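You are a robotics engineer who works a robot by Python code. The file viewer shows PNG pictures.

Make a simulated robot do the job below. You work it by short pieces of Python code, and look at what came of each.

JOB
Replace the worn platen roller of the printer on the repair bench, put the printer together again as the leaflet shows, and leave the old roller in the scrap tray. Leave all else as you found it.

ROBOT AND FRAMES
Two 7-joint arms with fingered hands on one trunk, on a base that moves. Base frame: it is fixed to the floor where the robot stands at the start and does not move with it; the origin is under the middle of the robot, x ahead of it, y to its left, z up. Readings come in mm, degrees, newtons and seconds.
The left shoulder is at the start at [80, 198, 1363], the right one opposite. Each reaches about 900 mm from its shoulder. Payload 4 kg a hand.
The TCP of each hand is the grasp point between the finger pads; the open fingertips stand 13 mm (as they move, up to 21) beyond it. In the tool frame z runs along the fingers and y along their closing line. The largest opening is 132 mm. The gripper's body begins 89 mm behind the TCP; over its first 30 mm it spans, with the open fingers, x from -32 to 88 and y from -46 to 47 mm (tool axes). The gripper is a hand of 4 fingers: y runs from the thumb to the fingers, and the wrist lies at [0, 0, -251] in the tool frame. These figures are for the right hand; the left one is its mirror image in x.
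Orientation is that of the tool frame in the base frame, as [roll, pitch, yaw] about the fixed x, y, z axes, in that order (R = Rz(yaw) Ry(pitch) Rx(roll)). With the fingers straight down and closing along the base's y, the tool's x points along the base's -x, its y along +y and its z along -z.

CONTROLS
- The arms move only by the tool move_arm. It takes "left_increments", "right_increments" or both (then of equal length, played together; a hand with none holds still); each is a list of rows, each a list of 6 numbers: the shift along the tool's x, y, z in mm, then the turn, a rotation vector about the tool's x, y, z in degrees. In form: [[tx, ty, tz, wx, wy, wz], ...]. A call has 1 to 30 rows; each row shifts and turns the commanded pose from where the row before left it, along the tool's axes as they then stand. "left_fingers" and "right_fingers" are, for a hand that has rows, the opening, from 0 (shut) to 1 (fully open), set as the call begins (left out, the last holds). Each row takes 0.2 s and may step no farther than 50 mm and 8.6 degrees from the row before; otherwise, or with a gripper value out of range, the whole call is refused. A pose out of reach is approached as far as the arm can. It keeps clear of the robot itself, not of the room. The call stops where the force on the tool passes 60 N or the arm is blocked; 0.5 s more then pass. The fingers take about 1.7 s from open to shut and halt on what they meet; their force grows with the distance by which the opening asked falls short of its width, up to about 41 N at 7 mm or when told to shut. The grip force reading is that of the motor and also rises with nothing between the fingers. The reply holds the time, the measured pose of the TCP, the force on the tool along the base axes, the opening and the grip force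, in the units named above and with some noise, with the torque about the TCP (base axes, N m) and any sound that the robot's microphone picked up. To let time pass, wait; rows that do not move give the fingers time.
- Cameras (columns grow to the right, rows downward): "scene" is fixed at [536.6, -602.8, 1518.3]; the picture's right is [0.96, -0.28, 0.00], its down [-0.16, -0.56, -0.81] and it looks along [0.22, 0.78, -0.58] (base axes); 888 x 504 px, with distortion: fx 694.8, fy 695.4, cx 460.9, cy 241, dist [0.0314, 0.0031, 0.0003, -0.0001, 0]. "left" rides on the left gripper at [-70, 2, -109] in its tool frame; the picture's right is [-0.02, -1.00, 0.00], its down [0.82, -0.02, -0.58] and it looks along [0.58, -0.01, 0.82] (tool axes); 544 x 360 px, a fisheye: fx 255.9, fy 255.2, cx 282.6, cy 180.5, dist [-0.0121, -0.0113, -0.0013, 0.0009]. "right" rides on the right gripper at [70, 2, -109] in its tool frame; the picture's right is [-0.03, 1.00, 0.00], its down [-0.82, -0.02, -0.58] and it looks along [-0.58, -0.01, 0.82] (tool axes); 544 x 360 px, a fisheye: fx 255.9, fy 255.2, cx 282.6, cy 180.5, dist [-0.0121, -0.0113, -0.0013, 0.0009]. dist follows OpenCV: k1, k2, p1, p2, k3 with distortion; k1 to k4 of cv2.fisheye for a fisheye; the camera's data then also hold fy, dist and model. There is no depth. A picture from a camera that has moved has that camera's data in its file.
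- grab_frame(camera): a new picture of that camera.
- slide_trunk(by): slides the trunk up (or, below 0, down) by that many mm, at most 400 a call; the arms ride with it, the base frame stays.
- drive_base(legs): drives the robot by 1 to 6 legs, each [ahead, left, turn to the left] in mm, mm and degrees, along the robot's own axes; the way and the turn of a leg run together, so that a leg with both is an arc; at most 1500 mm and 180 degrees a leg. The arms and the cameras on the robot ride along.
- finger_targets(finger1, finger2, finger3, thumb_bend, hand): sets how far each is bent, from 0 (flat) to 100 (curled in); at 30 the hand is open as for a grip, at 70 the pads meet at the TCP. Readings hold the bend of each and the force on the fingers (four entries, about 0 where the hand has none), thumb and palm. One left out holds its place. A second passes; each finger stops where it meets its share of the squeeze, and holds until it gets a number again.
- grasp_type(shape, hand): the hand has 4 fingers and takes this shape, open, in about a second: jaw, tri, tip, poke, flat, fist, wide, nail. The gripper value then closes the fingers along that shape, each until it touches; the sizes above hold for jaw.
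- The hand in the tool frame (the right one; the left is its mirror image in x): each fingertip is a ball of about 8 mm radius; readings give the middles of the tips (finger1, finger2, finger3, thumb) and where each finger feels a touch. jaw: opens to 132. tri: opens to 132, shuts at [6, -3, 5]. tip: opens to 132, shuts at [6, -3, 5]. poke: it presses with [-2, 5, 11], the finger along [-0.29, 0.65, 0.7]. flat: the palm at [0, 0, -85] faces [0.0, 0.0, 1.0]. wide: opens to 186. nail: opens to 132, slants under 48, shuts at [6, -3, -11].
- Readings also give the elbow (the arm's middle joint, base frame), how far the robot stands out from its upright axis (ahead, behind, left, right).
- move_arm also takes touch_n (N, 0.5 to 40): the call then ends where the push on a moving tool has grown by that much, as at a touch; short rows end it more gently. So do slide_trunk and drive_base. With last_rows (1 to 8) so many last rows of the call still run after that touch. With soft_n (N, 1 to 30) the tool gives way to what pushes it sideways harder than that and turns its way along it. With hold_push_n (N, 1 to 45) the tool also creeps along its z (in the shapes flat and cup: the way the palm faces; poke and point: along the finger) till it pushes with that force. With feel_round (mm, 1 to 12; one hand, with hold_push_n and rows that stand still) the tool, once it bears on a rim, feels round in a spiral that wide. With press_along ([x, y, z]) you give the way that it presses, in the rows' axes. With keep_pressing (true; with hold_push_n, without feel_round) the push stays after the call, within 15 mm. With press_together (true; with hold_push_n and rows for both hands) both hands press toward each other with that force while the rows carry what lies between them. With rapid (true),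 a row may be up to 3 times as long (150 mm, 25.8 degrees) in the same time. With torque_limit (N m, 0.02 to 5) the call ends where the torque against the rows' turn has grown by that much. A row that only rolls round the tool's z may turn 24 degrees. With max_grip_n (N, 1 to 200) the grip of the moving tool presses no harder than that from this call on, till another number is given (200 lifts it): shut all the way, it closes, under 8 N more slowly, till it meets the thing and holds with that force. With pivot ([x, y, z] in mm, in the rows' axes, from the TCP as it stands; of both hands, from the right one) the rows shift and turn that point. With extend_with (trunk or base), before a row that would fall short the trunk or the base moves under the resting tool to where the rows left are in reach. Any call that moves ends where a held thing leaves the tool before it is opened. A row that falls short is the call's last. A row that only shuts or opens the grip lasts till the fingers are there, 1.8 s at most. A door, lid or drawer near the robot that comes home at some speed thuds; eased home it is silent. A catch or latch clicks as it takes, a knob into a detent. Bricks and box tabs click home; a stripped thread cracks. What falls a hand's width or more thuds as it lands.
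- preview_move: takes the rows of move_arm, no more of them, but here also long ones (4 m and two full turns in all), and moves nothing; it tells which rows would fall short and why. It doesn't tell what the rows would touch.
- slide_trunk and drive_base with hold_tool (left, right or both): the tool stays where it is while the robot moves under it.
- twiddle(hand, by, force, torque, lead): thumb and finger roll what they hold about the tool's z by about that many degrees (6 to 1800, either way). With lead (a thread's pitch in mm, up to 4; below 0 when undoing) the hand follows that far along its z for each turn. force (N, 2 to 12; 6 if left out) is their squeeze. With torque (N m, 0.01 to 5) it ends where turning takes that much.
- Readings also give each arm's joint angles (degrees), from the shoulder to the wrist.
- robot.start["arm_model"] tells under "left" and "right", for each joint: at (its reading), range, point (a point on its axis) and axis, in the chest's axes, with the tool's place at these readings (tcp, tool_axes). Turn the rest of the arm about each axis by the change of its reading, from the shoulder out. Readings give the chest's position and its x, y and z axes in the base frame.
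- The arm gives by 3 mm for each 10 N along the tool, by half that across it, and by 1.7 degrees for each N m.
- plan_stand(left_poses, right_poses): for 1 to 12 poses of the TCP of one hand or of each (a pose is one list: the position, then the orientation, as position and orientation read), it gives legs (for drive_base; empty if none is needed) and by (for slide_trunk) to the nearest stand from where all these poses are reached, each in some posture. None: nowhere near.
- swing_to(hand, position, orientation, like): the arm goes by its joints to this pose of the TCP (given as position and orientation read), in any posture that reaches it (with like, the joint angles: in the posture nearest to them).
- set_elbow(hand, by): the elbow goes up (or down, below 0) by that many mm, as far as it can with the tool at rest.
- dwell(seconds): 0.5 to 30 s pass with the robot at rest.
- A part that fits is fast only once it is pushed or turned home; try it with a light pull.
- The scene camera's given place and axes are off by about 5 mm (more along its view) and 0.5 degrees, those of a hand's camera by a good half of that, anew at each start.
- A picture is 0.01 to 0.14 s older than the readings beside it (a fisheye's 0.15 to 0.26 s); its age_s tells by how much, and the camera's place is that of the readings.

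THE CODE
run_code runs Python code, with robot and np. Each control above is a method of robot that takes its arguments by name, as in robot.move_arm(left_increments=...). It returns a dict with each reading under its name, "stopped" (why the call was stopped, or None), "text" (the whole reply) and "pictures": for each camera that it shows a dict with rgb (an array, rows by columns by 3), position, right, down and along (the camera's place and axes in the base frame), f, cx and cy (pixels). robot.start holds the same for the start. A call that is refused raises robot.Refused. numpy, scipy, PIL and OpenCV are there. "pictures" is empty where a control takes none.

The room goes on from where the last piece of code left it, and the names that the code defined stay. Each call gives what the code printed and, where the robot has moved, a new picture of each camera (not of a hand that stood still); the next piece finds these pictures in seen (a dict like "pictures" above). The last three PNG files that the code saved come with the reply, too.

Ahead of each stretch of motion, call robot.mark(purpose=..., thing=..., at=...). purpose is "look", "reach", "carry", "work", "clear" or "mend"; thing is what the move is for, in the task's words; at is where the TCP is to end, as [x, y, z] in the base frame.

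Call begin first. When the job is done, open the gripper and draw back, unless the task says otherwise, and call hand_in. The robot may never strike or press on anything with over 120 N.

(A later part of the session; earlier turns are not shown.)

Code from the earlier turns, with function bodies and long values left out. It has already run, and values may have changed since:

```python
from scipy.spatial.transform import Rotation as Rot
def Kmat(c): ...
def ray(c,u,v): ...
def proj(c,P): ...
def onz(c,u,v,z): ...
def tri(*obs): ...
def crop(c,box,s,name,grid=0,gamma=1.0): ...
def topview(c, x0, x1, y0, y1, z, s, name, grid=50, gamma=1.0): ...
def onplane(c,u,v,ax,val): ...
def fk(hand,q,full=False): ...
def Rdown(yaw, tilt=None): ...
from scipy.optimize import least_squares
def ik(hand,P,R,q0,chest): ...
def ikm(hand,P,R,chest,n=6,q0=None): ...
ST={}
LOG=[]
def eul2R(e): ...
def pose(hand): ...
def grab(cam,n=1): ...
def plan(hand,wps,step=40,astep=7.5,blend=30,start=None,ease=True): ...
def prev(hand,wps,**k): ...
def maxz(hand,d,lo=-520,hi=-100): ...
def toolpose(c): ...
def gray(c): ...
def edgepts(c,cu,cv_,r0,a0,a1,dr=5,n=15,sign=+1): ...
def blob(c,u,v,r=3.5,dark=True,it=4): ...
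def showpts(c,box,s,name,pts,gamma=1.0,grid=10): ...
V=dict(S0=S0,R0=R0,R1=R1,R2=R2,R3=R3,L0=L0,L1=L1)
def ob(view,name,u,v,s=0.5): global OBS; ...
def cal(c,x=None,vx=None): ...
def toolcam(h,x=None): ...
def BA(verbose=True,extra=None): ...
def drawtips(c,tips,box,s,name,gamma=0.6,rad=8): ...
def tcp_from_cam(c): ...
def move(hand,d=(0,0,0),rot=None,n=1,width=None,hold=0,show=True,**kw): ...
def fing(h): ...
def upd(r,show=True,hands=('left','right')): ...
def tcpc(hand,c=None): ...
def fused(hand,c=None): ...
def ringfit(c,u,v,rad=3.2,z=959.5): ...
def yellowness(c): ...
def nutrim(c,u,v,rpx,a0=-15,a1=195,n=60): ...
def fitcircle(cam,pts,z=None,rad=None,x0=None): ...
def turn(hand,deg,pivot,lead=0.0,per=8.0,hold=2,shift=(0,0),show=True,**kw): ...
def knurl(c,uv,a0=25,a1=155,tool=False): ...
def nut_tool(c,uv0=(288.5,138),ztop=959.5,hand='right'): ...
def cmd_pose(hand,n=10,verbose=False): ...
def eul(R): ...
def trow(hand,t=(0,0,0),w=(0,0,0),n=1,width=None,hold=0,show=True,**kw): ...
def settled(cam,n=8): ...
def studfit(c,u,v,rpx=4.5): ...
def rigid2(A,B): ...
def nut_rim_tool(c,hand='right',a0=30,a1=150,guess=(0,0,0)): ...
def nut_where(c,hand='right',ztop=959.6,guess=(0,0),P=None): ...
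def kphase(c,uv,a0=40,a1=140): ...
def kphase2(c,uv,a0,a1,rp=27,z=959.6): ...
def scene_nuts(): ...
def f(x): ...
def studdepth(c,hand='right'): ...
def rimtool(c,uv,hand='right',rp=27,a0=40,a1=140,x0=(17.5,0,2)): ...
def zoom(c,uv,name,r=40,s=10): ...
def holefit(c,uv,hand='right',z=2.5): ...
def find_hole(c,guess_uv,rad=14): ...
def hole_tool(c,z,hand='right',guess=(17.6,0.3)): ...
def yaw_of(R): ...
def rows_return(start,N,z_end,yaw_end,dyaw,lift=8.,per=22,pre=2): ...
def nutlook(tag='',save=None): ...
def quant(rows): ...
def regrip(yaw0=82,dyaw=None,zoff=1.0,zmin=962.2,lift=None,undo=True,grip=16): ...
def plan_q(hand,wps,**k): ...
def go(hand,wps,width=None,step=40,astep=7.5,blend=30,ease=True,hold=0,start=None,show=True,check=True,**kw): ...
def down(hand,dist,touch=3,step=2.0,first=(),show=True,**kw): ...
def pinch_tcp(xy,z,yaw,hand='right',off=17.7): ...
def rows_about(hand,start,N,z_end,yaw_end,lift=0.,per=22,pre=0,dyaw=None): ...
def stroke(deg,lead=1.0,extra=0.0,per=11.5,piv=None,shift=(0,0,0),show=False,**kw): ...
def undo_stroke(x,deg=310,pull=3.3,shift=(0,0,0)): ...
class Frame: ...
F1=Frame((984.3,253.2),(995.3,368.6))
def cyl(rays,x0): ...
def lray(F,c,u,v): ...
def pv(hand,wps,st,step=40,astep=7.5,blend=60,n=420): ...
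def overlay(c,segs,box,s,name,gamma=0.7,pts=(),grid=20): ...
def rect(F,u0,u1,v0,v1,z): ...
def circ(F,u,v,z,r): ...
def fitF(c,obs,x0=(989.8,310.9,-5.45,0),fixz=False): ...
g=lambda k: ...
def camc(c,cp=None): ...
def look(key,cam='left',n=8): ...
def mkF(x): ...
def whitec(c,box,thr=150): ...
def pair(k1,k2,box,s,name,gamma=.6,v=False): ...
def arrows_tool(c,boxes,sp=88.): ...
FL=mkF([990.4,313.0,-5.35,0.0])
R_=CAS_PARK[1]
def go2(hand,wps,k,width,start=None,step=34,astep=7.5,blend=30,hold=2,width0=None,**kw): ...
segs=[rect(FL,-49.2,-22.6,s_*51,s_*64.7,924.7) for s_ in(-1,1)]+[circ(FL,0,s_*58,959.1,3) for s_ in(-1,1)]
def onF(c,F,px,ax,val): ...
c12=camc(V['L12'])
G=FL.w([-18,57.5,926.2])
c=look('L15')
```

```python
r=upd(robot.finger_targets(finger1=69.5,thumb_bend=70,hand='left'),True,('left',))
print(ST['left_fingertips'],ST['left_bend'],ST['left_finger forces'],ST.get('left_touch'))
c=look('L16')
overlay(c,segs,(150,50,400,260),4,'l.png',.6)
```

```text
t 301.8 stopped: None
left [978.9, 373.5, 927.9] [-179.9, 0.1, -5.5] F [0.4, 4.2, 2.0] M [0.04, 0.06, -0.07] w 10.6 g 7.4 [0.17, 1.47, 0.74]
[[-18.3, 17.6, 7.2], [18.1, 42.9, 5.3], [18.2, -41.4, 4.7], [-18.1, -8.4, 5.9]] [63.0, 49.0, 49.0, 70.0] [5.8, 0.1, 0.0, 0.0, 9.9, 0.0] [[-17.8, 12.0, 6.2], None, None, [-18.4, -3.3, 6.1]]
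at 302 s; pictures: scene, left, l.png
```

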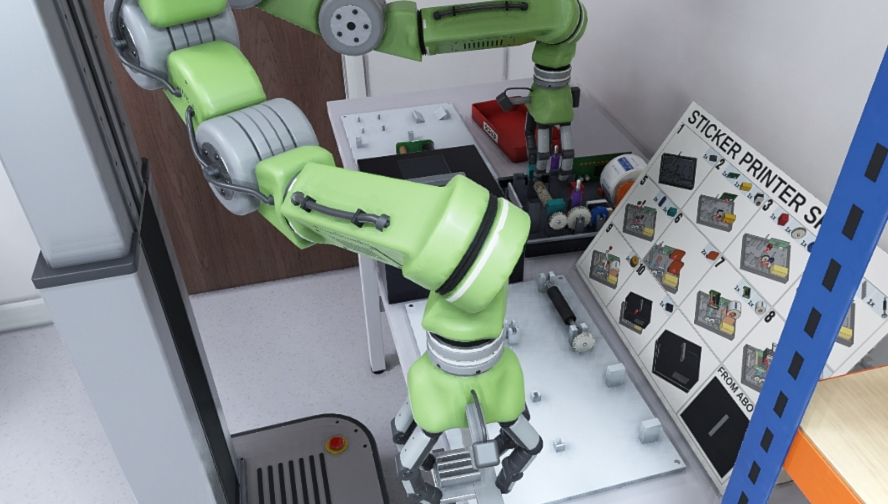

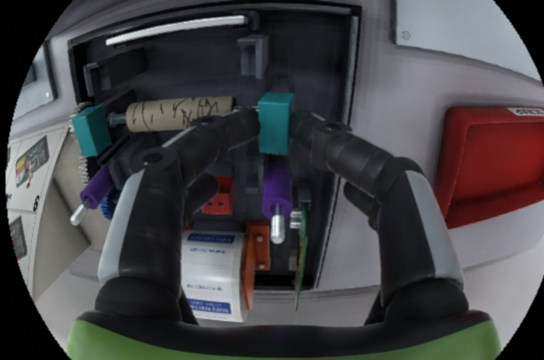

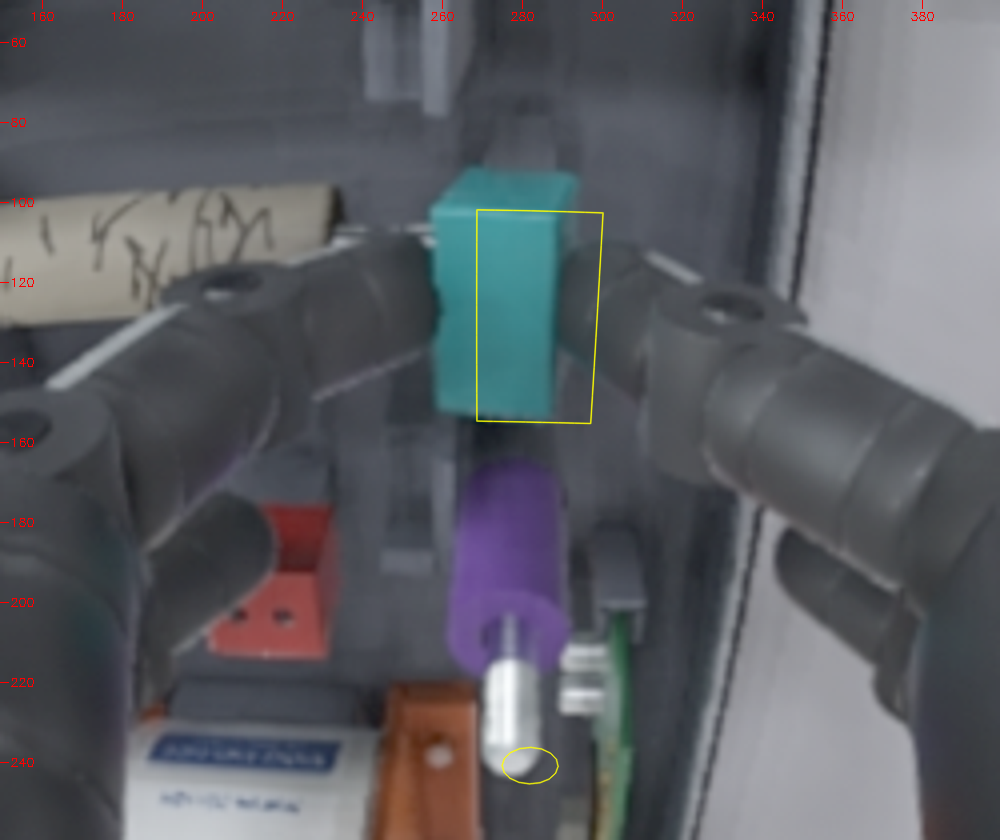

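```python
CAPL_HOME=V['L13']['cp']
robot.mark(purpose='carry',thing='bearing cap (left)',at=[898,545,880])
r=upd(robot.move_arm(left_increments=[[0]*6]*2+[[0,0,-1.5,0,0,0]]*2+[[0,0,-3,0,0,0]]*5+[[0]*6]*2,max_grip_n=36,touch_n=9),True,('left',))
print(ST['left_fingertips'],ST['left_bend'],ST['left_finger forces'],ST.get('left_touch'))
c=look('L17');V['S18']=grab('scene',12)
overlay(c,segs,(150,30,400,240),4,'l.png',.6)
crop(V['S18'],(505,130,595,215),10,'s.png',grid=10,gamma=.6)
```

```text
t 304.1 stopped: None
left [977.5, 372.1, 944.4] [-179.9, 0.0, -5.4] F [-0.3, 0.7, 0.3] M [0.0, -0.04, 0.0] w 11.4 g 6.1 [-0.37, 0.36, 0.05]
[[-18.3, 19.4, 8.1], [18.1, 42.9, 5.3], [18.2, -41.4, 4.7], [-18.1, -6.5, 4.2]] [62.0, 49.0, 49.0, 69.0] [5.8, 0.1, 0.0, 0.1, 5.8, 0.1] [[-18.1, 14.3, 7.3], None, None, [-18.3, -1.2, 5.1]]
at 304 s; pictures: scene, left, l.png, s.png
```

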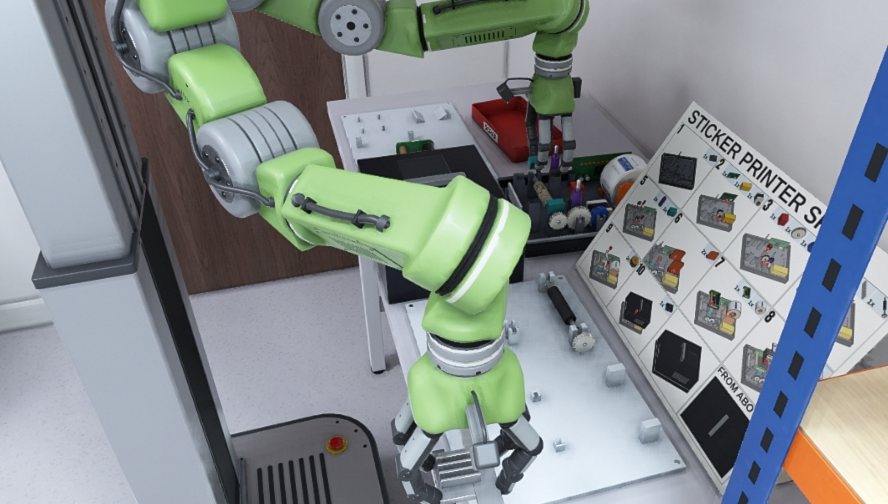

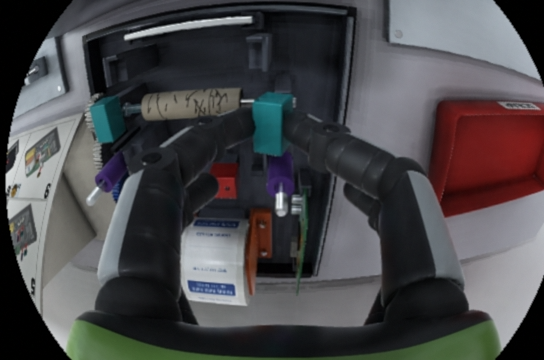

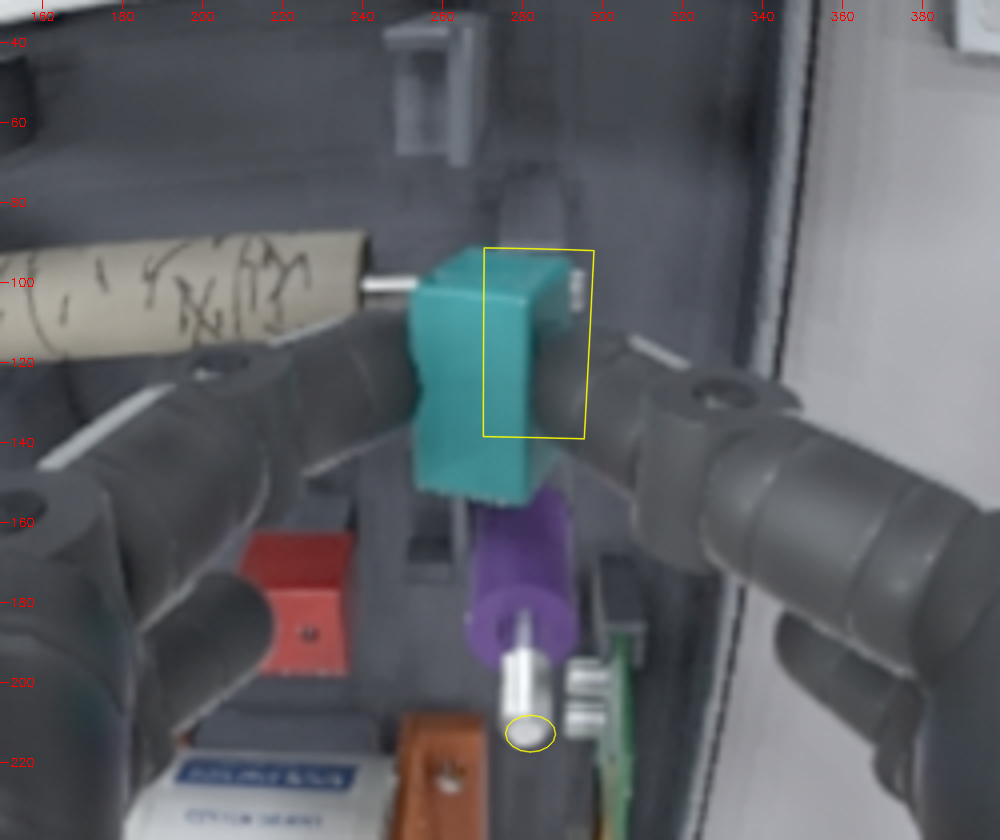

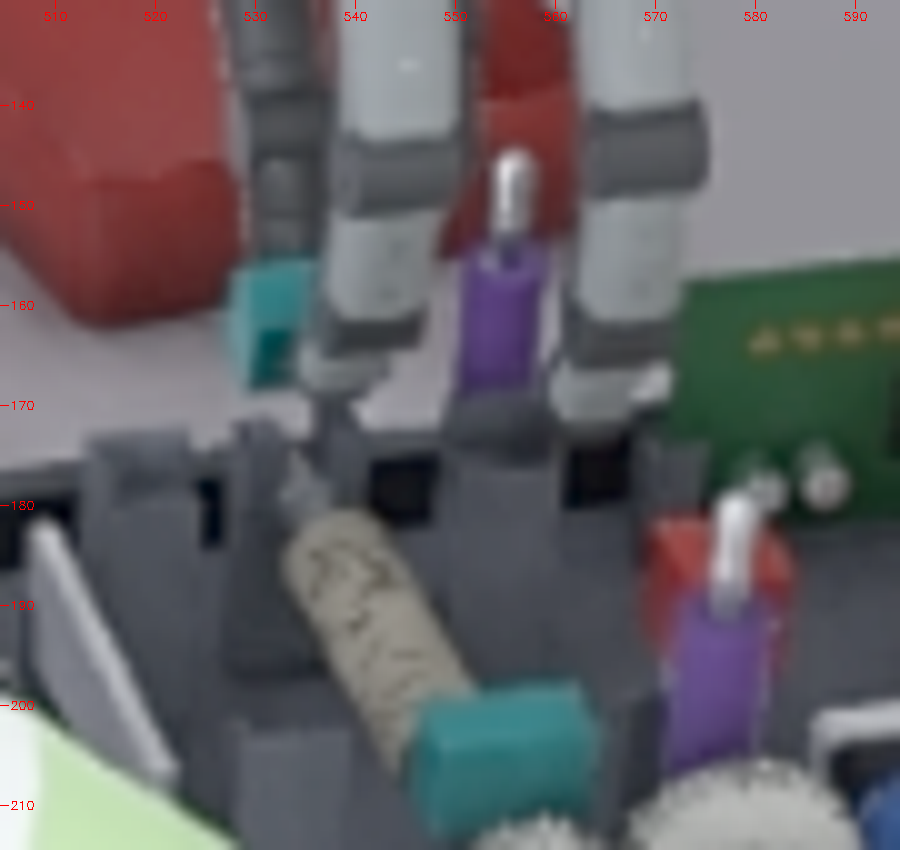

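```python
print([k for k in V if k.startswith('R')])
a=[]
for k in('R28',):
    crop(V[k],(230,0,350,70),10,'r.png',grid=10,gamma=.7)
crop(V['S15'],(540,190,600,240),18,'s.png',grid=5,gamma=.8)
print(V['R28']['position'],F1.l(cal(V['R28'])['position']))
```

```text
['R0', 'R1', 'R2', 'R3', 'R4', 'R5', 'R6', 'R7', 'R8', 'R9', 'R10', 'R11', 'R13', 'R17', 'R18', 'R19', 'R20', 'R21', 'R22', 'R23', 'R24', 'R25', 'R26', 'R27', 'R28']
[ 965.1  242.5 1138. ] [ -15.   -69.5 1133.6]
at 304 s; pictures: r.png, s.png
```

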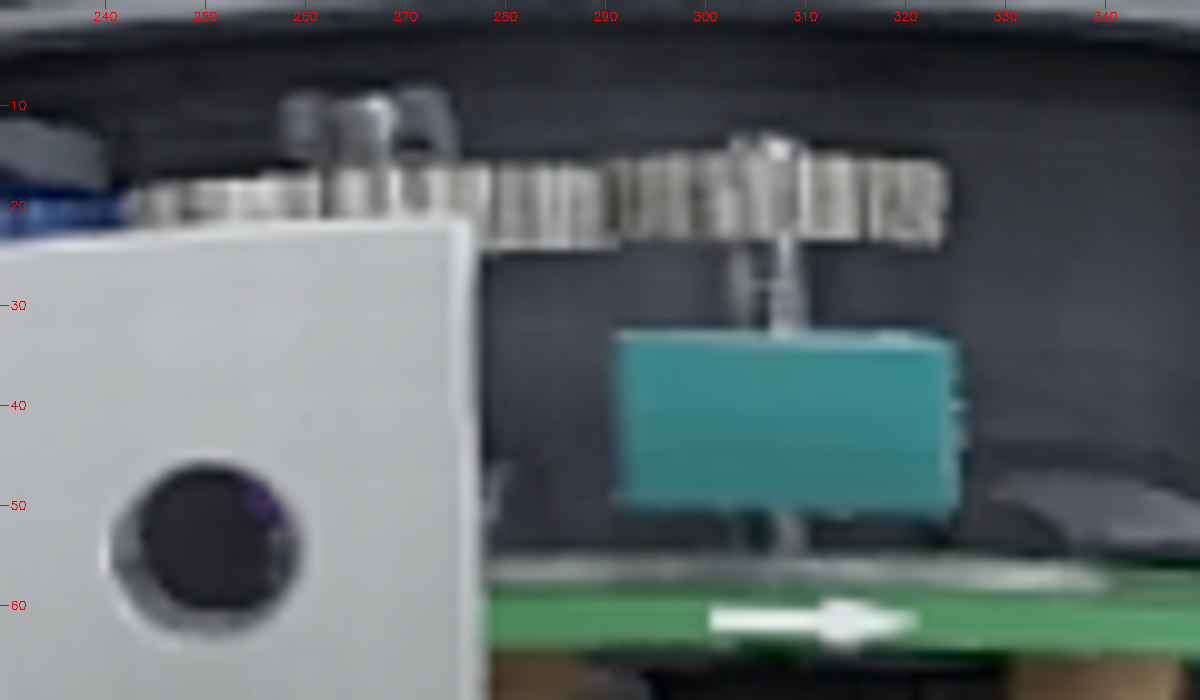

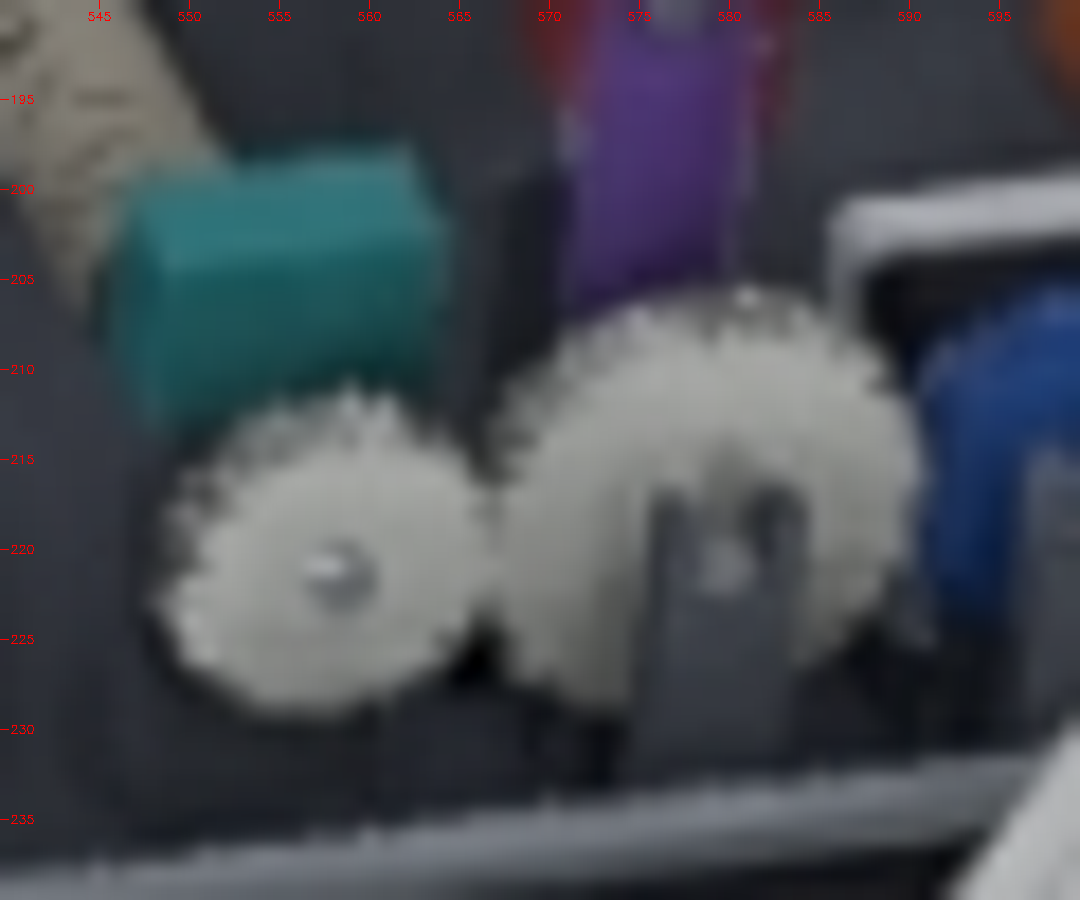

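```python
r28=cal(V['R28']);s=cal(V['S15'])
for nm,px,z in [('cap outer',(308,33),924.7),('cap inner',(308,50.3),924.7),('cap rear',(291.3,42),924.7),('cap front',(325,42),924.7),('gear inner top',(308,23.3),914),('gear outer top',(308,15),914),('gear front',(324,20),900),('gear rear',(290.3,20),900),('shaft end',(306.5,13),900),('shaft L',(302.6,28),900),('shaft R',(310,28),900)]:
    print(nm,onF(r28,F1,px,2,z).round(1))
for nm,px,v in [('shaft end',(558.2,221.4),-82),('gear top inner',(559.3,211.3),-72.5),('gear bottom outer',(556.3,229.3),-79.5),('gear front outer',(548.8,223.5),-79.5),('cap top outer front',(549,204.3),-64.7),('cap top outer rear',(564,202.3),-64.7),('cap top inner rear',(562.3,197.6),-51),('cap bottom outer front',(548.5,213.3),-64.7),('big gear top',(580,205.6),-72.5)]:
    print(nm,onF(s,F1,px,1,v).round(1))
```

```text
cap outer [-34.1 -64.1 924.7]
cap inner [-34.1 -49.6 924.7]
cap rear [-21.  -56.5 924.7]
cap front [-47.6 -57.  924.7]
gear inner top [-35.1 -72.4 914. ]
gear outer top [-35.1 -79.7 914. ]
gear front [-50.4 -76.2 900. ]
gear rear [-21.1 -75.5 900. ]
shaft end [-35.1 -82.2 900. ]
shaft L [-31.7 -68.1 900. ]
shaft R [-38.1 -68.2 900. ]
shaft end [-36.  -82.  900.2]
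gear top inner [-32.2 -72.5 912.9]
gear bottom outer [-37.  -79.5 883.3]
gear front outer [-50.6 -79.5 896.4]
cap top outer front [-47.7 -64.7 923.2]
cap top outer rear [-22.9 -64.7 923.9]
cap top inner rear [-21.3 -51.  924. ]
cap bottom outer front [-47.3 -64.7 905.9]
big gear top [  1.7 -72.5 919.4]
at 304 s; pictures: none, as the robot has not moved
```

```python
st_=V['L17']['cp'];R_=CAPL_HOME[1]
wps=[(st_[0]+[-4,0,38],R_,18),((905,535,965),R_,50),((898,545,900),R_,10),((898,545,882),R_)]
r=go('left',wps,step=32,start=st_,hold=2)
print(ST['left_fingertips'],ST['left_finger forces'])
c=look('L18');overlay(c,[],(200,50,360,200),5,'l.png',.6)
```

```text
t 307.0 stopped: None
left [897.3, 545.4, 882.5] [180.0, 0.1, -5.4] F [0.3, -0.8, -0.4] M [-0.02, -0.02, -0.01] w 11.4 g 6.1 [-0.23, 0.26, -0.31]
[[-18.3, 19.4, 8.1], [18.1, 42.9, 5.3], [18.2, -41.4, 4.7], [-18.1, -6.5, 4.2]] [5.8, 0.1, 0.0, 0.1, 5.8, 0.0]
at 307 s; pictures: scene, left, l.png
```

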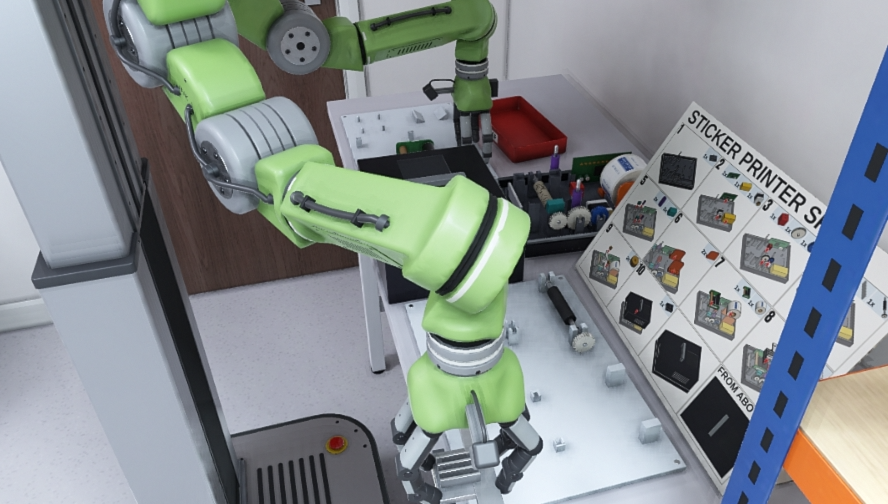

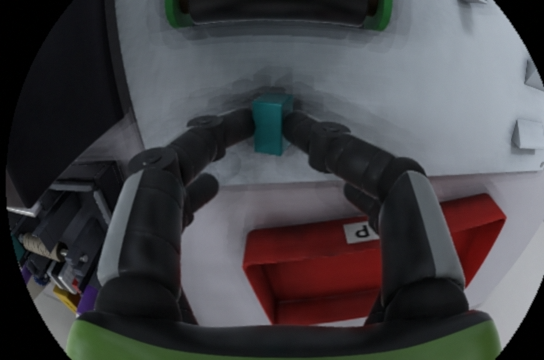

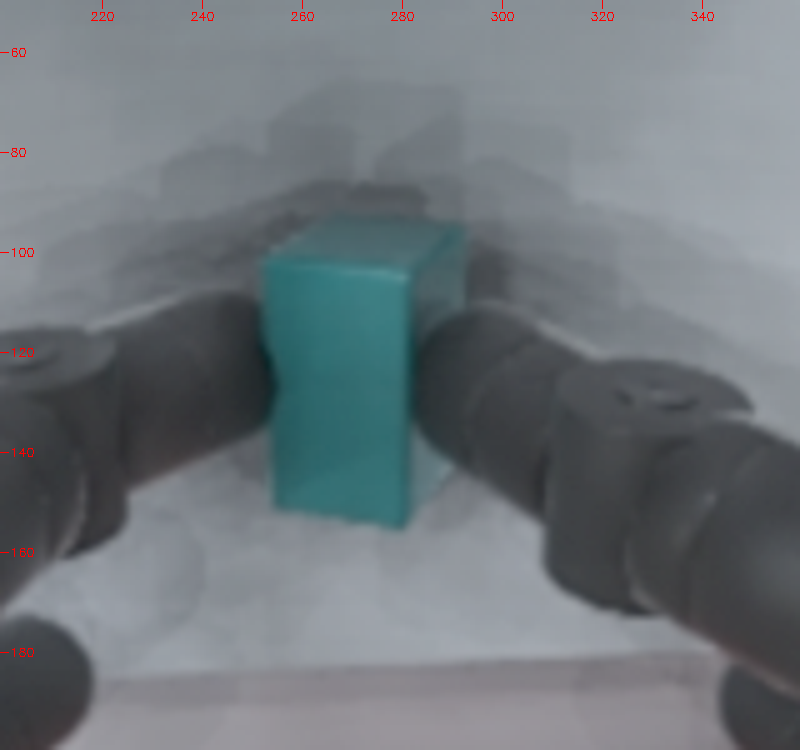

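```python
CW,CL,CH=14.0,26.6,18.8
def capfit(c,obs,x0=(-18,0,2,0,0,0),prior=None):
    """obs: ((sx,sy,top?),px) in tool axes; returns centre of the top face and rotvec (deg)"""
    tc=toolcam('left')
    def f(x):
        R=Rot.from_rotvec(np.radians(x[3:])).as_matrix()
        P=np.array([x[:3]+R@np.array([sx*CL/2,sy*CW/2,0 if t else CH]) for (sx,sy,t),_ in obs])
        e=(proj(tc,P)-np.array([q for _,q in obs])).ravel()
        return np.r_[e,(x-np.array(x0))*(np.array(prior) if prior is not None else 0)]
    s_=least_squares(f,x0);return s_.x,s_.fun
x,res=capfit(V['L18'],[((-1,1,1),(252.5,101.3)),((-1,-1,1),(281,103.8)),((1,1,1),(254.5,151)),((1,-1,1),(280.5,155.3)),((-1,1,0),(266,92.5)),((-1,-1,0),(292.8,94.5))],prior=[0,0,.2,0,0,0]);print(x.round(1),res.round(1))
Rr=Rot.from_rotvec(np.radians(x[3:])).as_matrix();low=max((x[:3]+Rr@np.array([a*CL/2,b*CW/2,CH]))[2] for a in(-1,1) for b in(-1,1));print('lowest',low,V['L18']['cp'][0][2]-low)
```

```text
[-15.9   7.6   6.8  17.2   1.5  -0.8] [-0.  -0.1  0.1 -0.1 -0.1  0.5  0.   0.2  0.6 -0.3 -0.6 -0.2  0.   0.   1.   0.   0.  -0. ]
lowest 27.18138615269485 854.7617793544464
at 307 s; pictures: none, as the robot has not moved
```

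```python
r=upd(robot.move_arm(left_increments=[[0,0,1.2,0,0,0],[0,0,1.0,0,0,0],[0]*6]),True,('left',))
robot.mark(purpose='clear',thing='bearing cap (left)',at=[898,545,915])
r=upd(robot.grasp_type(shape='tip',hand='left'),True,('left',))
print(ST['left_fingertips'])
c=look('L19');overlay(c,[],(200,50,360,200),5,'l.png',.6)
```

```text
t 308.0 stopped: None
left [895.9, 545.7, 880.4] [-179.9, 0.1, -5.4] F [0.2, 0.2, -0.4] M [-0.01, 0.02, 0.0] w 11.4 g 5.4 
t 308.9 stopped: None
left [895.9, 545.8, 880.5] [180.0, 0.1, -5.4] F [0.3, -0.9, -0.5] M [-0.02, -0.02, 0.04] w 124.0 g 0.1 
[[-17.6, 72.2, 5.8], [17.6, 73.4, 5.8], [17.5, -72.8, 5.2], [-17.2, -70.3, 4.9]]
at 309 s; pictures: scene, left, l.png
```

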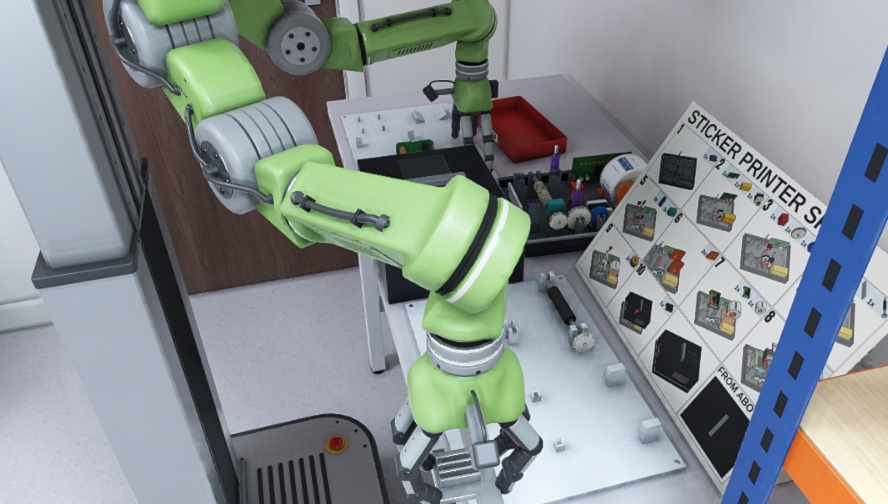

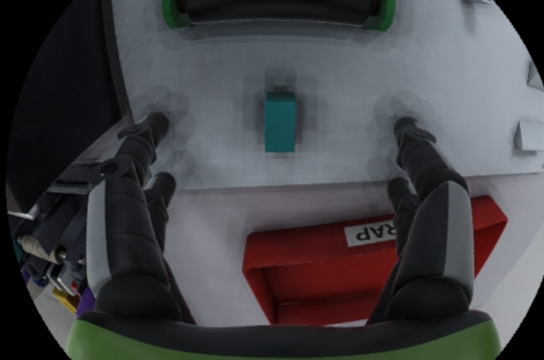

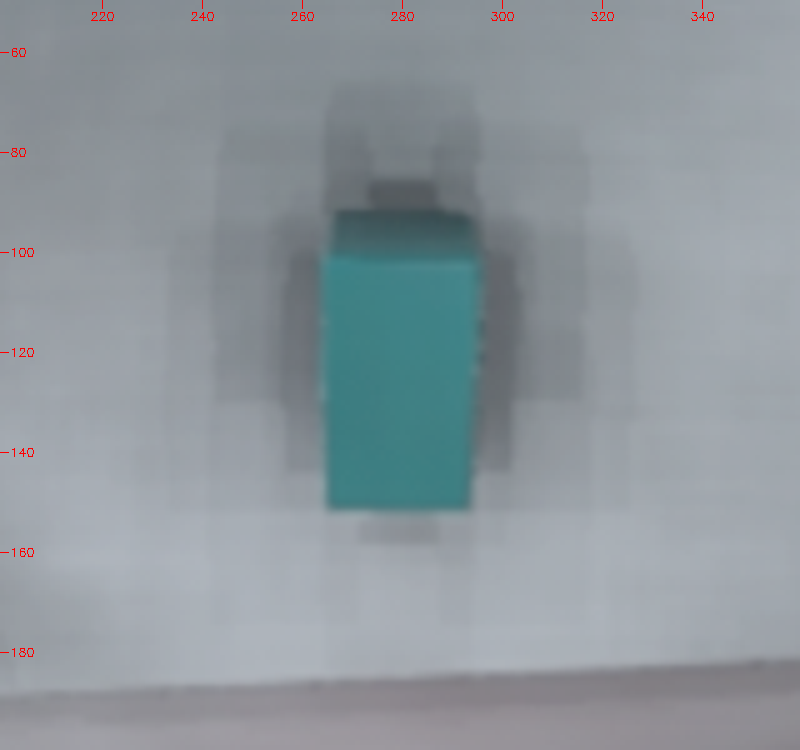

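```python
x,res=capfit(V['L19'],[((-1,1,1),(264,100.7)),((-1,-1,1),(295.7,101.7)),((1,1,1),(265,151.5)),((1,-1,1),(293.5,151.7)),((-1,1,0),(266.5,91.5)),((-1,-1,0),(293.5,92))],prior=[0,0,0,3,3,0]);print(x.round(1),res.round(1))
P,Rr=V['L19']['cp'];CAPL_PARK=(P+Rr@x[:3],V['L19']['cp'],x);print(CAPL_PARK[0])
T=FL.w([-26,-58,945])
robot.mark(purpose='reach',thing='bearing cap (right)',at=FL.w([-26,-58,927]).round().tolist())
wps=[(P+[4,-2,75],R_,40),((940,440,990),R_,40),(FL.w([-30,-55,988]),R_,30),(T,R_)]
r=go('left',wps,step=34,width=26,start=V['L19']['cp'],hold=2)
c=look('L20');print(c['cp'][0],ST['left_fingertips'])
def gearsegs(F,z=899.,r=14.8,u=-36):
    return [[F.w([u+r*np.cos(t),v,z+r*np.sin(t)]) for t in np.linspace(0,np.pi,13)] for v in(-72.7,-80)]
overlay(c,segs+gearsegs(FL),(200,40,460,250),5,'l.png',.6)
```

```text
[-16.3   1.6   7.6  -0.    0.1  -0.5] [ 0.5  0.6 -0.6  0.   0.3  0.1 -0.5  0.3  0.3 -0.5 -0.  -0.7  0.   0.   0.  -0.1  0.2 -0. ]
[881.5 544.9 872.1]
t 312.4 stopped: None
left [958.0, 257.7, 945.6] [-179.9, 0.1, -5.4] F [-0.1, -0.2, 0.6] M [0.02, -0.02, -0.03] w 26.6 g 0.1 [0.23, -0.37, -0.33]
[959.  257.8 944.8] [[-18.8, 21.4, 4.9], [17.7, 20.1, 4.7], [18.1, -21.0, 5.5], [-17.3, -21.7, 5.1]]
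at 312 s; pictures: scene, left, l.png
```

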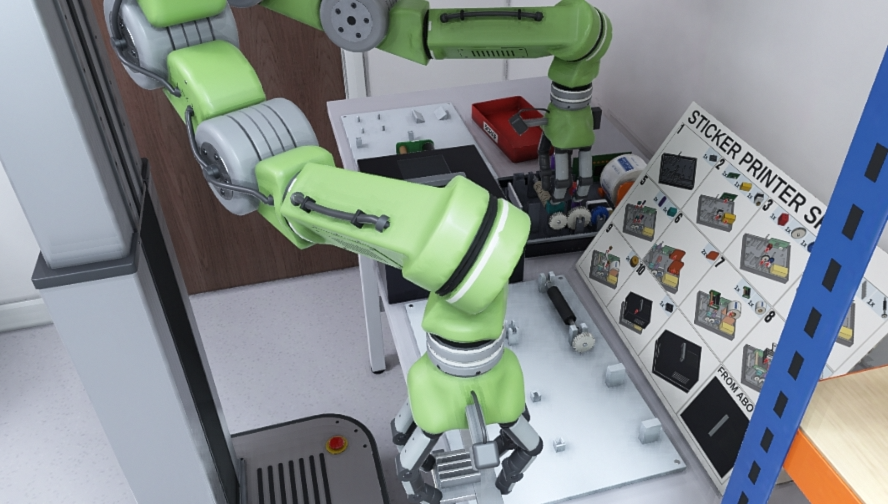

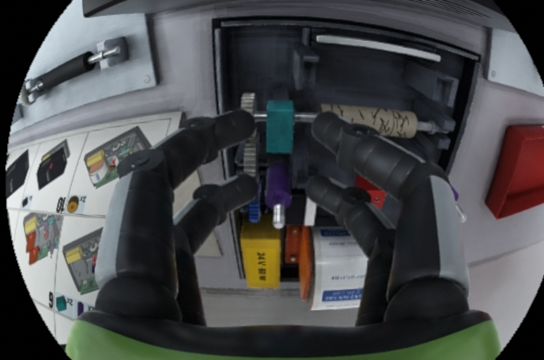

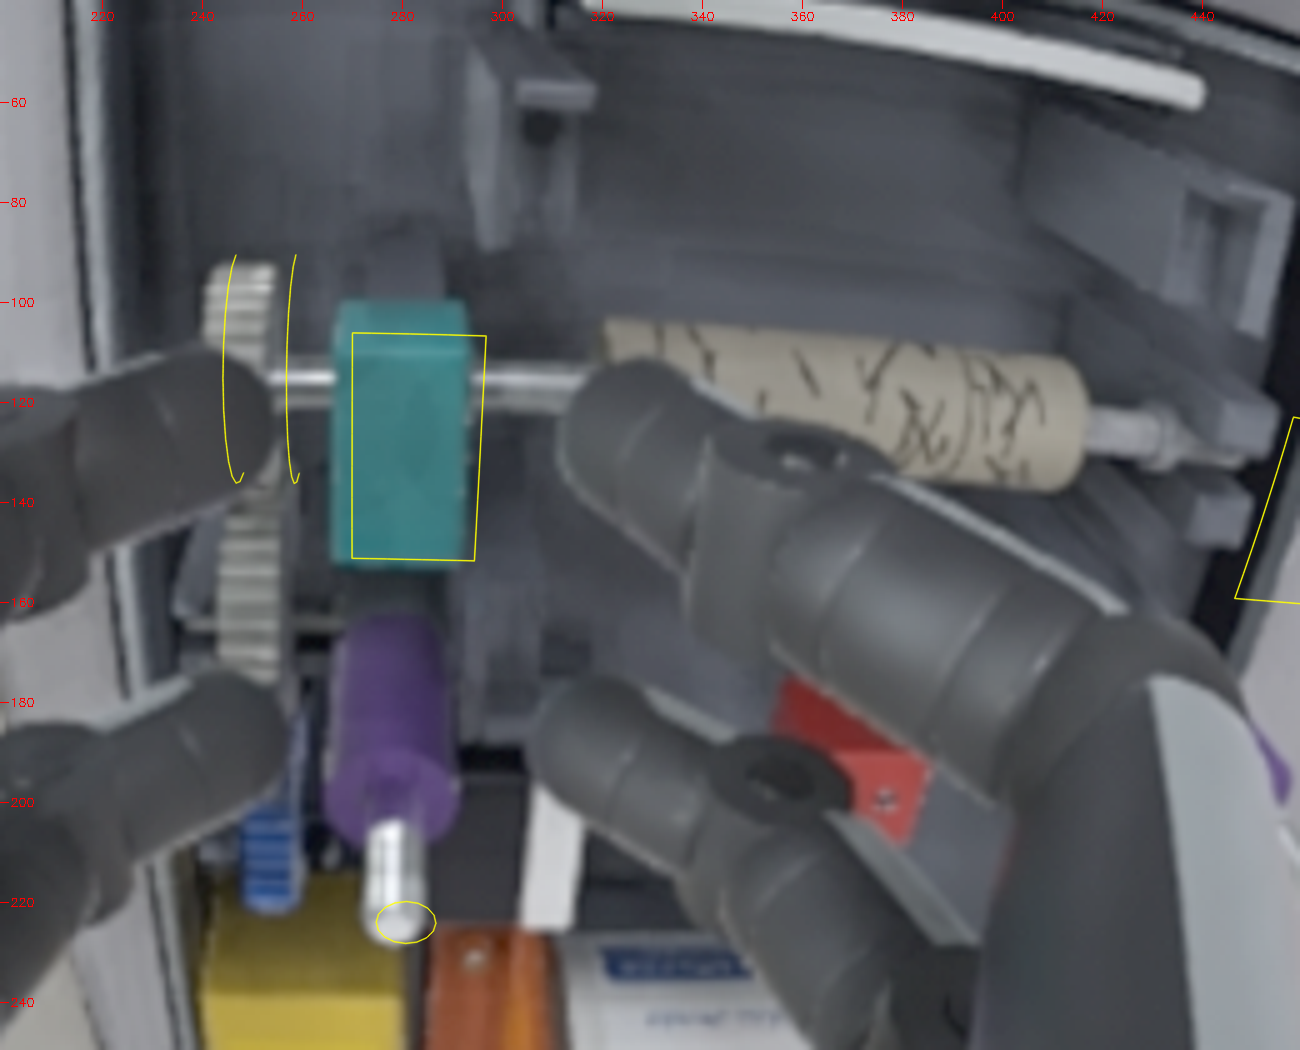

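```python
last=None
for L in LOG:
    if L.get('right_shape')=='tip':
        key=(round(L['right_width']/3),round(L['right_fingertips'][1][1]/3))
        if key!=last: print(L['clock'],L['right_width'],L['right_grip_force'],L['right_fingertips'])
        last=key
print(ST['left_shape'],ST['left_bend'])
```

```text
30.6 126.2 0.1 [[18.0, 72.8, 6.1], [-18.6, 72.8, 4.8], [-17.6, -72.7, 6.0], [19.5, -73.9, 6.7]]
34.2 40.8 0.1 [[18.3, 29.0, 5.8], [-18.3, 28.3, 6.9], [-18.5, -28.9, 5.1], [18.3, -28.9, 4.6]]
51.8 21.4 0.1 [[17.4, 19.8, 4.4], [-17.7, 17.7, 5.7], [-17.7, -18.0, 4.6], [17.8, -17.7, 5.6]]
55.7 41.6 0.0 [[17.3, 29.1, 5.2], [-18.5, 29.5, 6.0], [-17.6, -28.5, 5.3], [17.6, -27.7, 4.6]]
57.0 38.0 0.1 [[17.9, 27.6, 5.2], [-17.6, 26.0, 4.2], [-18.7, -26.5, 5.0], [18.4, -27.6, 5.3]]
58.7 19.6 14.1 [[17.9, 17.1, 3.7], [-18.3, 6.1, -0.1], [-18.0, -6.3, 0.4], [18.6, -17.3, 4.5]]
60.9 18.6 14.2 [[18.1, 17.3, 4.5], [-18.3, 6.1, -0.1], [-18.0, -6.3, 0.4], [18.5, -16.6, 5.3]]
63.1 32.3 0.0 [[17.8, 23.4, 5.0], [-17.5, 23.1, 5.6], [-17.5, -23.9, 4.1], [19.7, -24.1, 5.5]]
67.1 14.0 40.6 [[17.3, 17.2, 4.9], [-17.9, 4.3, 4.2], [-17.7, -3.3, 4.6], [19.1, -16.3, 3.4]]
69.6 0.2 40.6 [[18.2, 9.6, 3.2], [-17.7, 3.6, 4.7], [-18.4, -2.9, 5.0], [17.9, -0.7, 3.1]]
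71.8 28.9 0.1 [[19.1, 22.7, 5.1], [-18.1, 23.1, 4.3], [-17.7, -22.8, 5.1], [18.1, -23.5, 4.9]]
75.5 0.1 19.9 [[17.6, 7.0, 3.9], [-17.9, 2.6, 3.7], [-17.9, -6.8, 4.6], [19.2, -2.7, 3.9]]
76.7 35.2 0.0 [[17.7, 24.8, 4.9], [-18.1, 24.7, 5.1], [-17.9, -25.0, 5.1], [18.1, -24.8, 5.4]]
82.0 16.2 7.1 [[17.7, 16.3, 5.1], [-17.7, 6.0, 2.3], [-17.4, -7.0, 1.8], [18.4, -17.8, 5.5]]
99.0 34.4 0.0 [[18.6, 26.1, 6.4], [-18.0, 25.5, 5.1], [-17.5, -25.7, 3.9], [18.5, -25.4, 5.6]]
100.7 13.7 14.9 [[18.2, 19.0, 5.4], [-18.6, 6.7, 5.2], [-18.1, -6.9, 5.9], [18.0, -19.0, 5.2]]
106.8 13.5 15.5 [[17.7, 15.6, 5.0], [-17.7, 5.0, 3.4], [-18.2, -5.7, 3.9], [17.7, -18.4, 4.5]]
115.8 33.7 0.1 [[18.3, 25.8, 4.8], [-17.6, 24.8, 5.9], [-17.7, -24.7, 5.8], [18.1, -24.6, 4.6]]
117.8 12.4 16.7 [[18.3, 17.9, 4.2], [-18.5, 5.1, 4.2], [-17.9, -5.3, 3.7], [19.0, -17.4, 4.3]]
131.8 35.9 0.0 [[17.6, 26.1, 4.9], [-16.9, 23.9, 5.5], [-18.2, -24.6, 4.8], [17.6, -25.5, 5.0]]
134.2 14.9 15.8 [[17.9, 17.0, 4.2], [-18.1, 3.8, 3.4], [-18.0, -5.6, 3.8], [18.0, -17.9, 4.1]]
148.4 35.1 0.1 [[18.3, 26.4, 4.8], [-18.3, 25.2, 4.3], [-17.9, -25.4, 5.5], [18.6, -26.5, 5.2]]
150.7 13.9 7.5 [[17.3, 18.5, 4.8], [-17.9, 5.7, 3.4], [-17.6, -5.3, 3.7], [18.1, -16.9, 5.1]]
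157.2 12.6 15.7 [[17.6, 17.5, 6.3], [-17.9, 5.7, 3.4], [-17.6, -5.3, 3.7], [19.3, -16.4, 4.5]]
166.4 36.7 0.0 [[17.7, 26.5, 5.0], [-18.0, 26.4, 5.6], [-18.6, -25.5, 5.2], [19.7, -26.6, 4.5]]
173.2 33.0 0.1 [[18.4, 24.9, 5.3], [-18.5, 24.8, 4.9], [-18.3, -24.7, 4.7], [18.9, -24.4, 6.6]]
175.6 12.9 16.2 [[18.0, 18.1, 4.4], [-18.0, 5.0, 4.1], [-17.5, -4.9, 4.2], [19.1, -16.2, 5.2]]
189.2 35.0 0.0 [[18.4, 26.1, 5.1], [-17.6, 24.9, 4.9], [-18.3, -25.9, 4.7], [17.5, -26.0, 4.8]]
191.4 11.9 15.8 [[17.9, 17.4, 4.8], [-17.9, 3.6, 3.7], [-18.2, -6.0, 5.1], [17.0, -17.6, 5.7]]
203.3 35.6 0.1 [[18.4, 26.1, 5.8], [-17.9, 25.8, 5.3], [-18.1, -26.1, 5.3], [18.5, -26.1, 4.8]]
206.2 12.7 16.0 [[18.2, 16.9, 5.3], [-18.6, 5.4, 3.3], [-17.7, -4.1, 5.6], [18.9, -18.1, 5.1]]
218.1 35.0 0.2 [[18.4, 25.8, 5.8], [-18.1, 25.9, 4.7], [-17.5, -26.3, 3.6], [18.8, -24.9, 5.5]]
220.5 14.6 16.2 [[17.8, 16.6, 4.4], [-18.1, 3.8, 4.4], [-18.6, -6.0, 3.9], [19.1, -17.6, 4.1]]
232.4 36.3 0.1 [[18.0, 26.2, 5.1], [-18.0, 24.6, 5.3], [-18.1, -25.2, 4.7], [18.6, -26.3, 4.9]]
234.8 14.2 16.2 [[18.0, 18.0, 3.1], [-17.8, 4.4, 3.8], [-17.7, -6.2, 3.0], [18.0, -16.9, 4.0]]
240.9 13.0 16.4 [[17.3, 18.0, 5.8], [-17.8, 4.4, 3.8], [-17.7, -6.2, 3.0], [18.4, -17.4, 4.1]]
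250.1 39.7 0.0 [[18.0, 26.7, 5.0], [-18.5, 26.4, 6.1], [-18.2, -26.4, 4.7], [17.5, -26.6, 5.3]]
254.3 98.5 0.0 [[18.1, 58.5, 5.2], [-18.3, 57.9, 5.5], [-17.8, -57.8, 5.7], [18.0, -57.4, 4.8]]
tip [62.0, 63.0, 62.0, 62.0]
at 312 s; pictures: none, as the robot has not moved
```

```python
for nm,px,v in [('tear far',(508.7,181.5),39),('tear near',(521.6,206.3),-39),('post +v front top',(513.5,173),49.5),('post +v rear top',(523,172.3),49.5),('post -v',(529,203),-49.5)]:
    print(nm,onF(s,F1,px,1,v).round(1))
c20=camc(V['L20']);c12=camc(V['L12'])
print('tear',[FL.l(tri((c12,*a),(c20,*b))[0]).round(1) for a,b in [((133.5,37),(316,39.5))]])
x,res=capfit(V['L20'],[((-1,1,1),(265.8,109.3)),((-1,-1,1),(293.5,110)),((1,1,1),(266,152.3)),((1,-1,1),(291.5,153)),((-1,1,0),(268,99.8)),((-1,-1,0),(292,100.2))],x0=(-10,0,20,0,0,0),prior=[0,0,0,3,3,0]);print(x.round(1),res.round(1))
P,Rr=V['L20']['cp'];print(FL.l(P+Rr@x[:3]))
V['S19']=grab('scene',12);crop(V['S19'],(505,150,615,245),10,'s.png',grid=10,gamma=.6)
```

```text
tear far [-87.2  39.  908.9]
tear near [-85.2 -39.  907.8]
post +v front top [-76.4  49.5 918.5]
post +v rear top [-59.5  49.5 917.9]
post -v [-76.3 -49.5 919.7]
tear [array([-84.2, -40.6, 903.9])]
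[-6.6  1.8 23.9  0.   0.   0.1] [ 0.7  0.1 -0.7 -0.   0.6  0.5 -0.7  0.3  0.3 -0.5 -0.3 -0.4  0.   0.   0.   0.   0.1  0. ]
[-32.7 -59.7 920.9]
at 312 s; pictures: s.png
```

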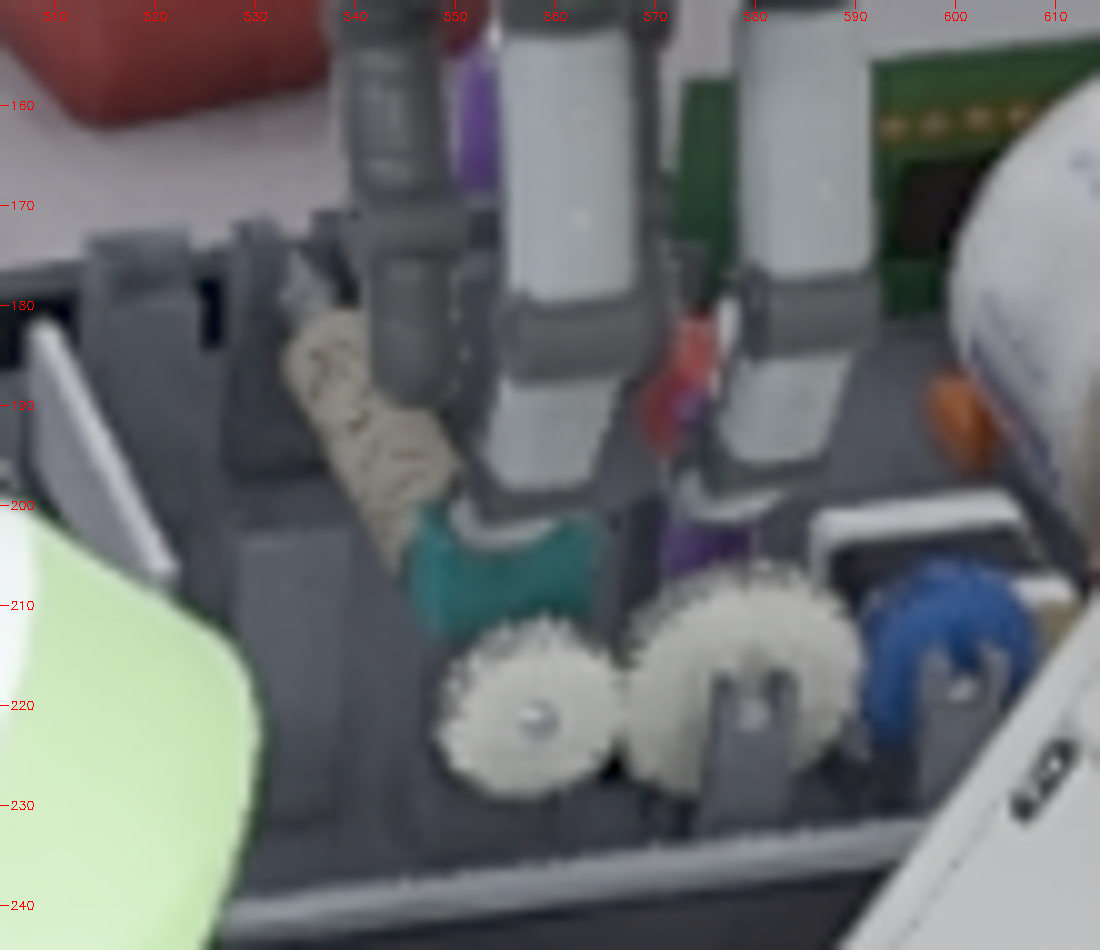

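```python
CL,CW,CH=25.8,13.9,18.5
TH=12.
RT=R_@Rot.from_euler('y',-TH,degrees=True).as_matrix()
PIN=np.array([18.,0,5.])
def ptcp(Pp,R=None): R=RT if R is None else R; return np.array(Pp,float)-R@PIN
wps=[(ptcp(FL.w([-40,-59.5,938])),RT,8),(ptcp(FL.w([-42.2,-59.5,926.2])),RT)]
print(pv('left',wps,V['L20']['cp']))
r=go('left',wps,step=10,astep=3,start=V['L20']['cp'],hold=2)
c=look('L21');V['S20']=grab('scene',12);print(c['cp'][0],ST['left_fingertips'],ST['left_finger forces'],ST['chest position'])
capseg=lambda u,v,z=924.7,F=None:rect(F or FL,u-CL/2,u+CL/2,v-CW/2,v+CW/2,z)
overlay(c,[capseg(-34.7,-59.7),circ(FL,0,-59,959.1,3)],(200,80,380,300),5,'l.png',.6)
crop(V['S20'],(520,170,600,240),12,'s.png',grid=10,gamma=.6)
```

```text
(4, 'every row is in reach | left ')
t 314.5 stopped: None
left [925.9, 259.7, 936.1] [-179.7, 12.0, -5.4] F [0.3, -0.1, -0.7] M [0.02, 0.02, 0.01] w 26.6 g 0.1 [-0.16, 0.06, 0.24]
[926.5 259.1 934.9] [[-18.8, 21.4, 4.9], [17.7, 20.1, 4.7], [18.1, -21.0, 5.5], [-17.3, -21.7, 5.1]] [0.1, 0.0, 0.1, 0.0, 0.1, 0.0] [409.5, 299.7, 1425.5]
at 315 s; pictures: scene, left, l.png, s.png
```

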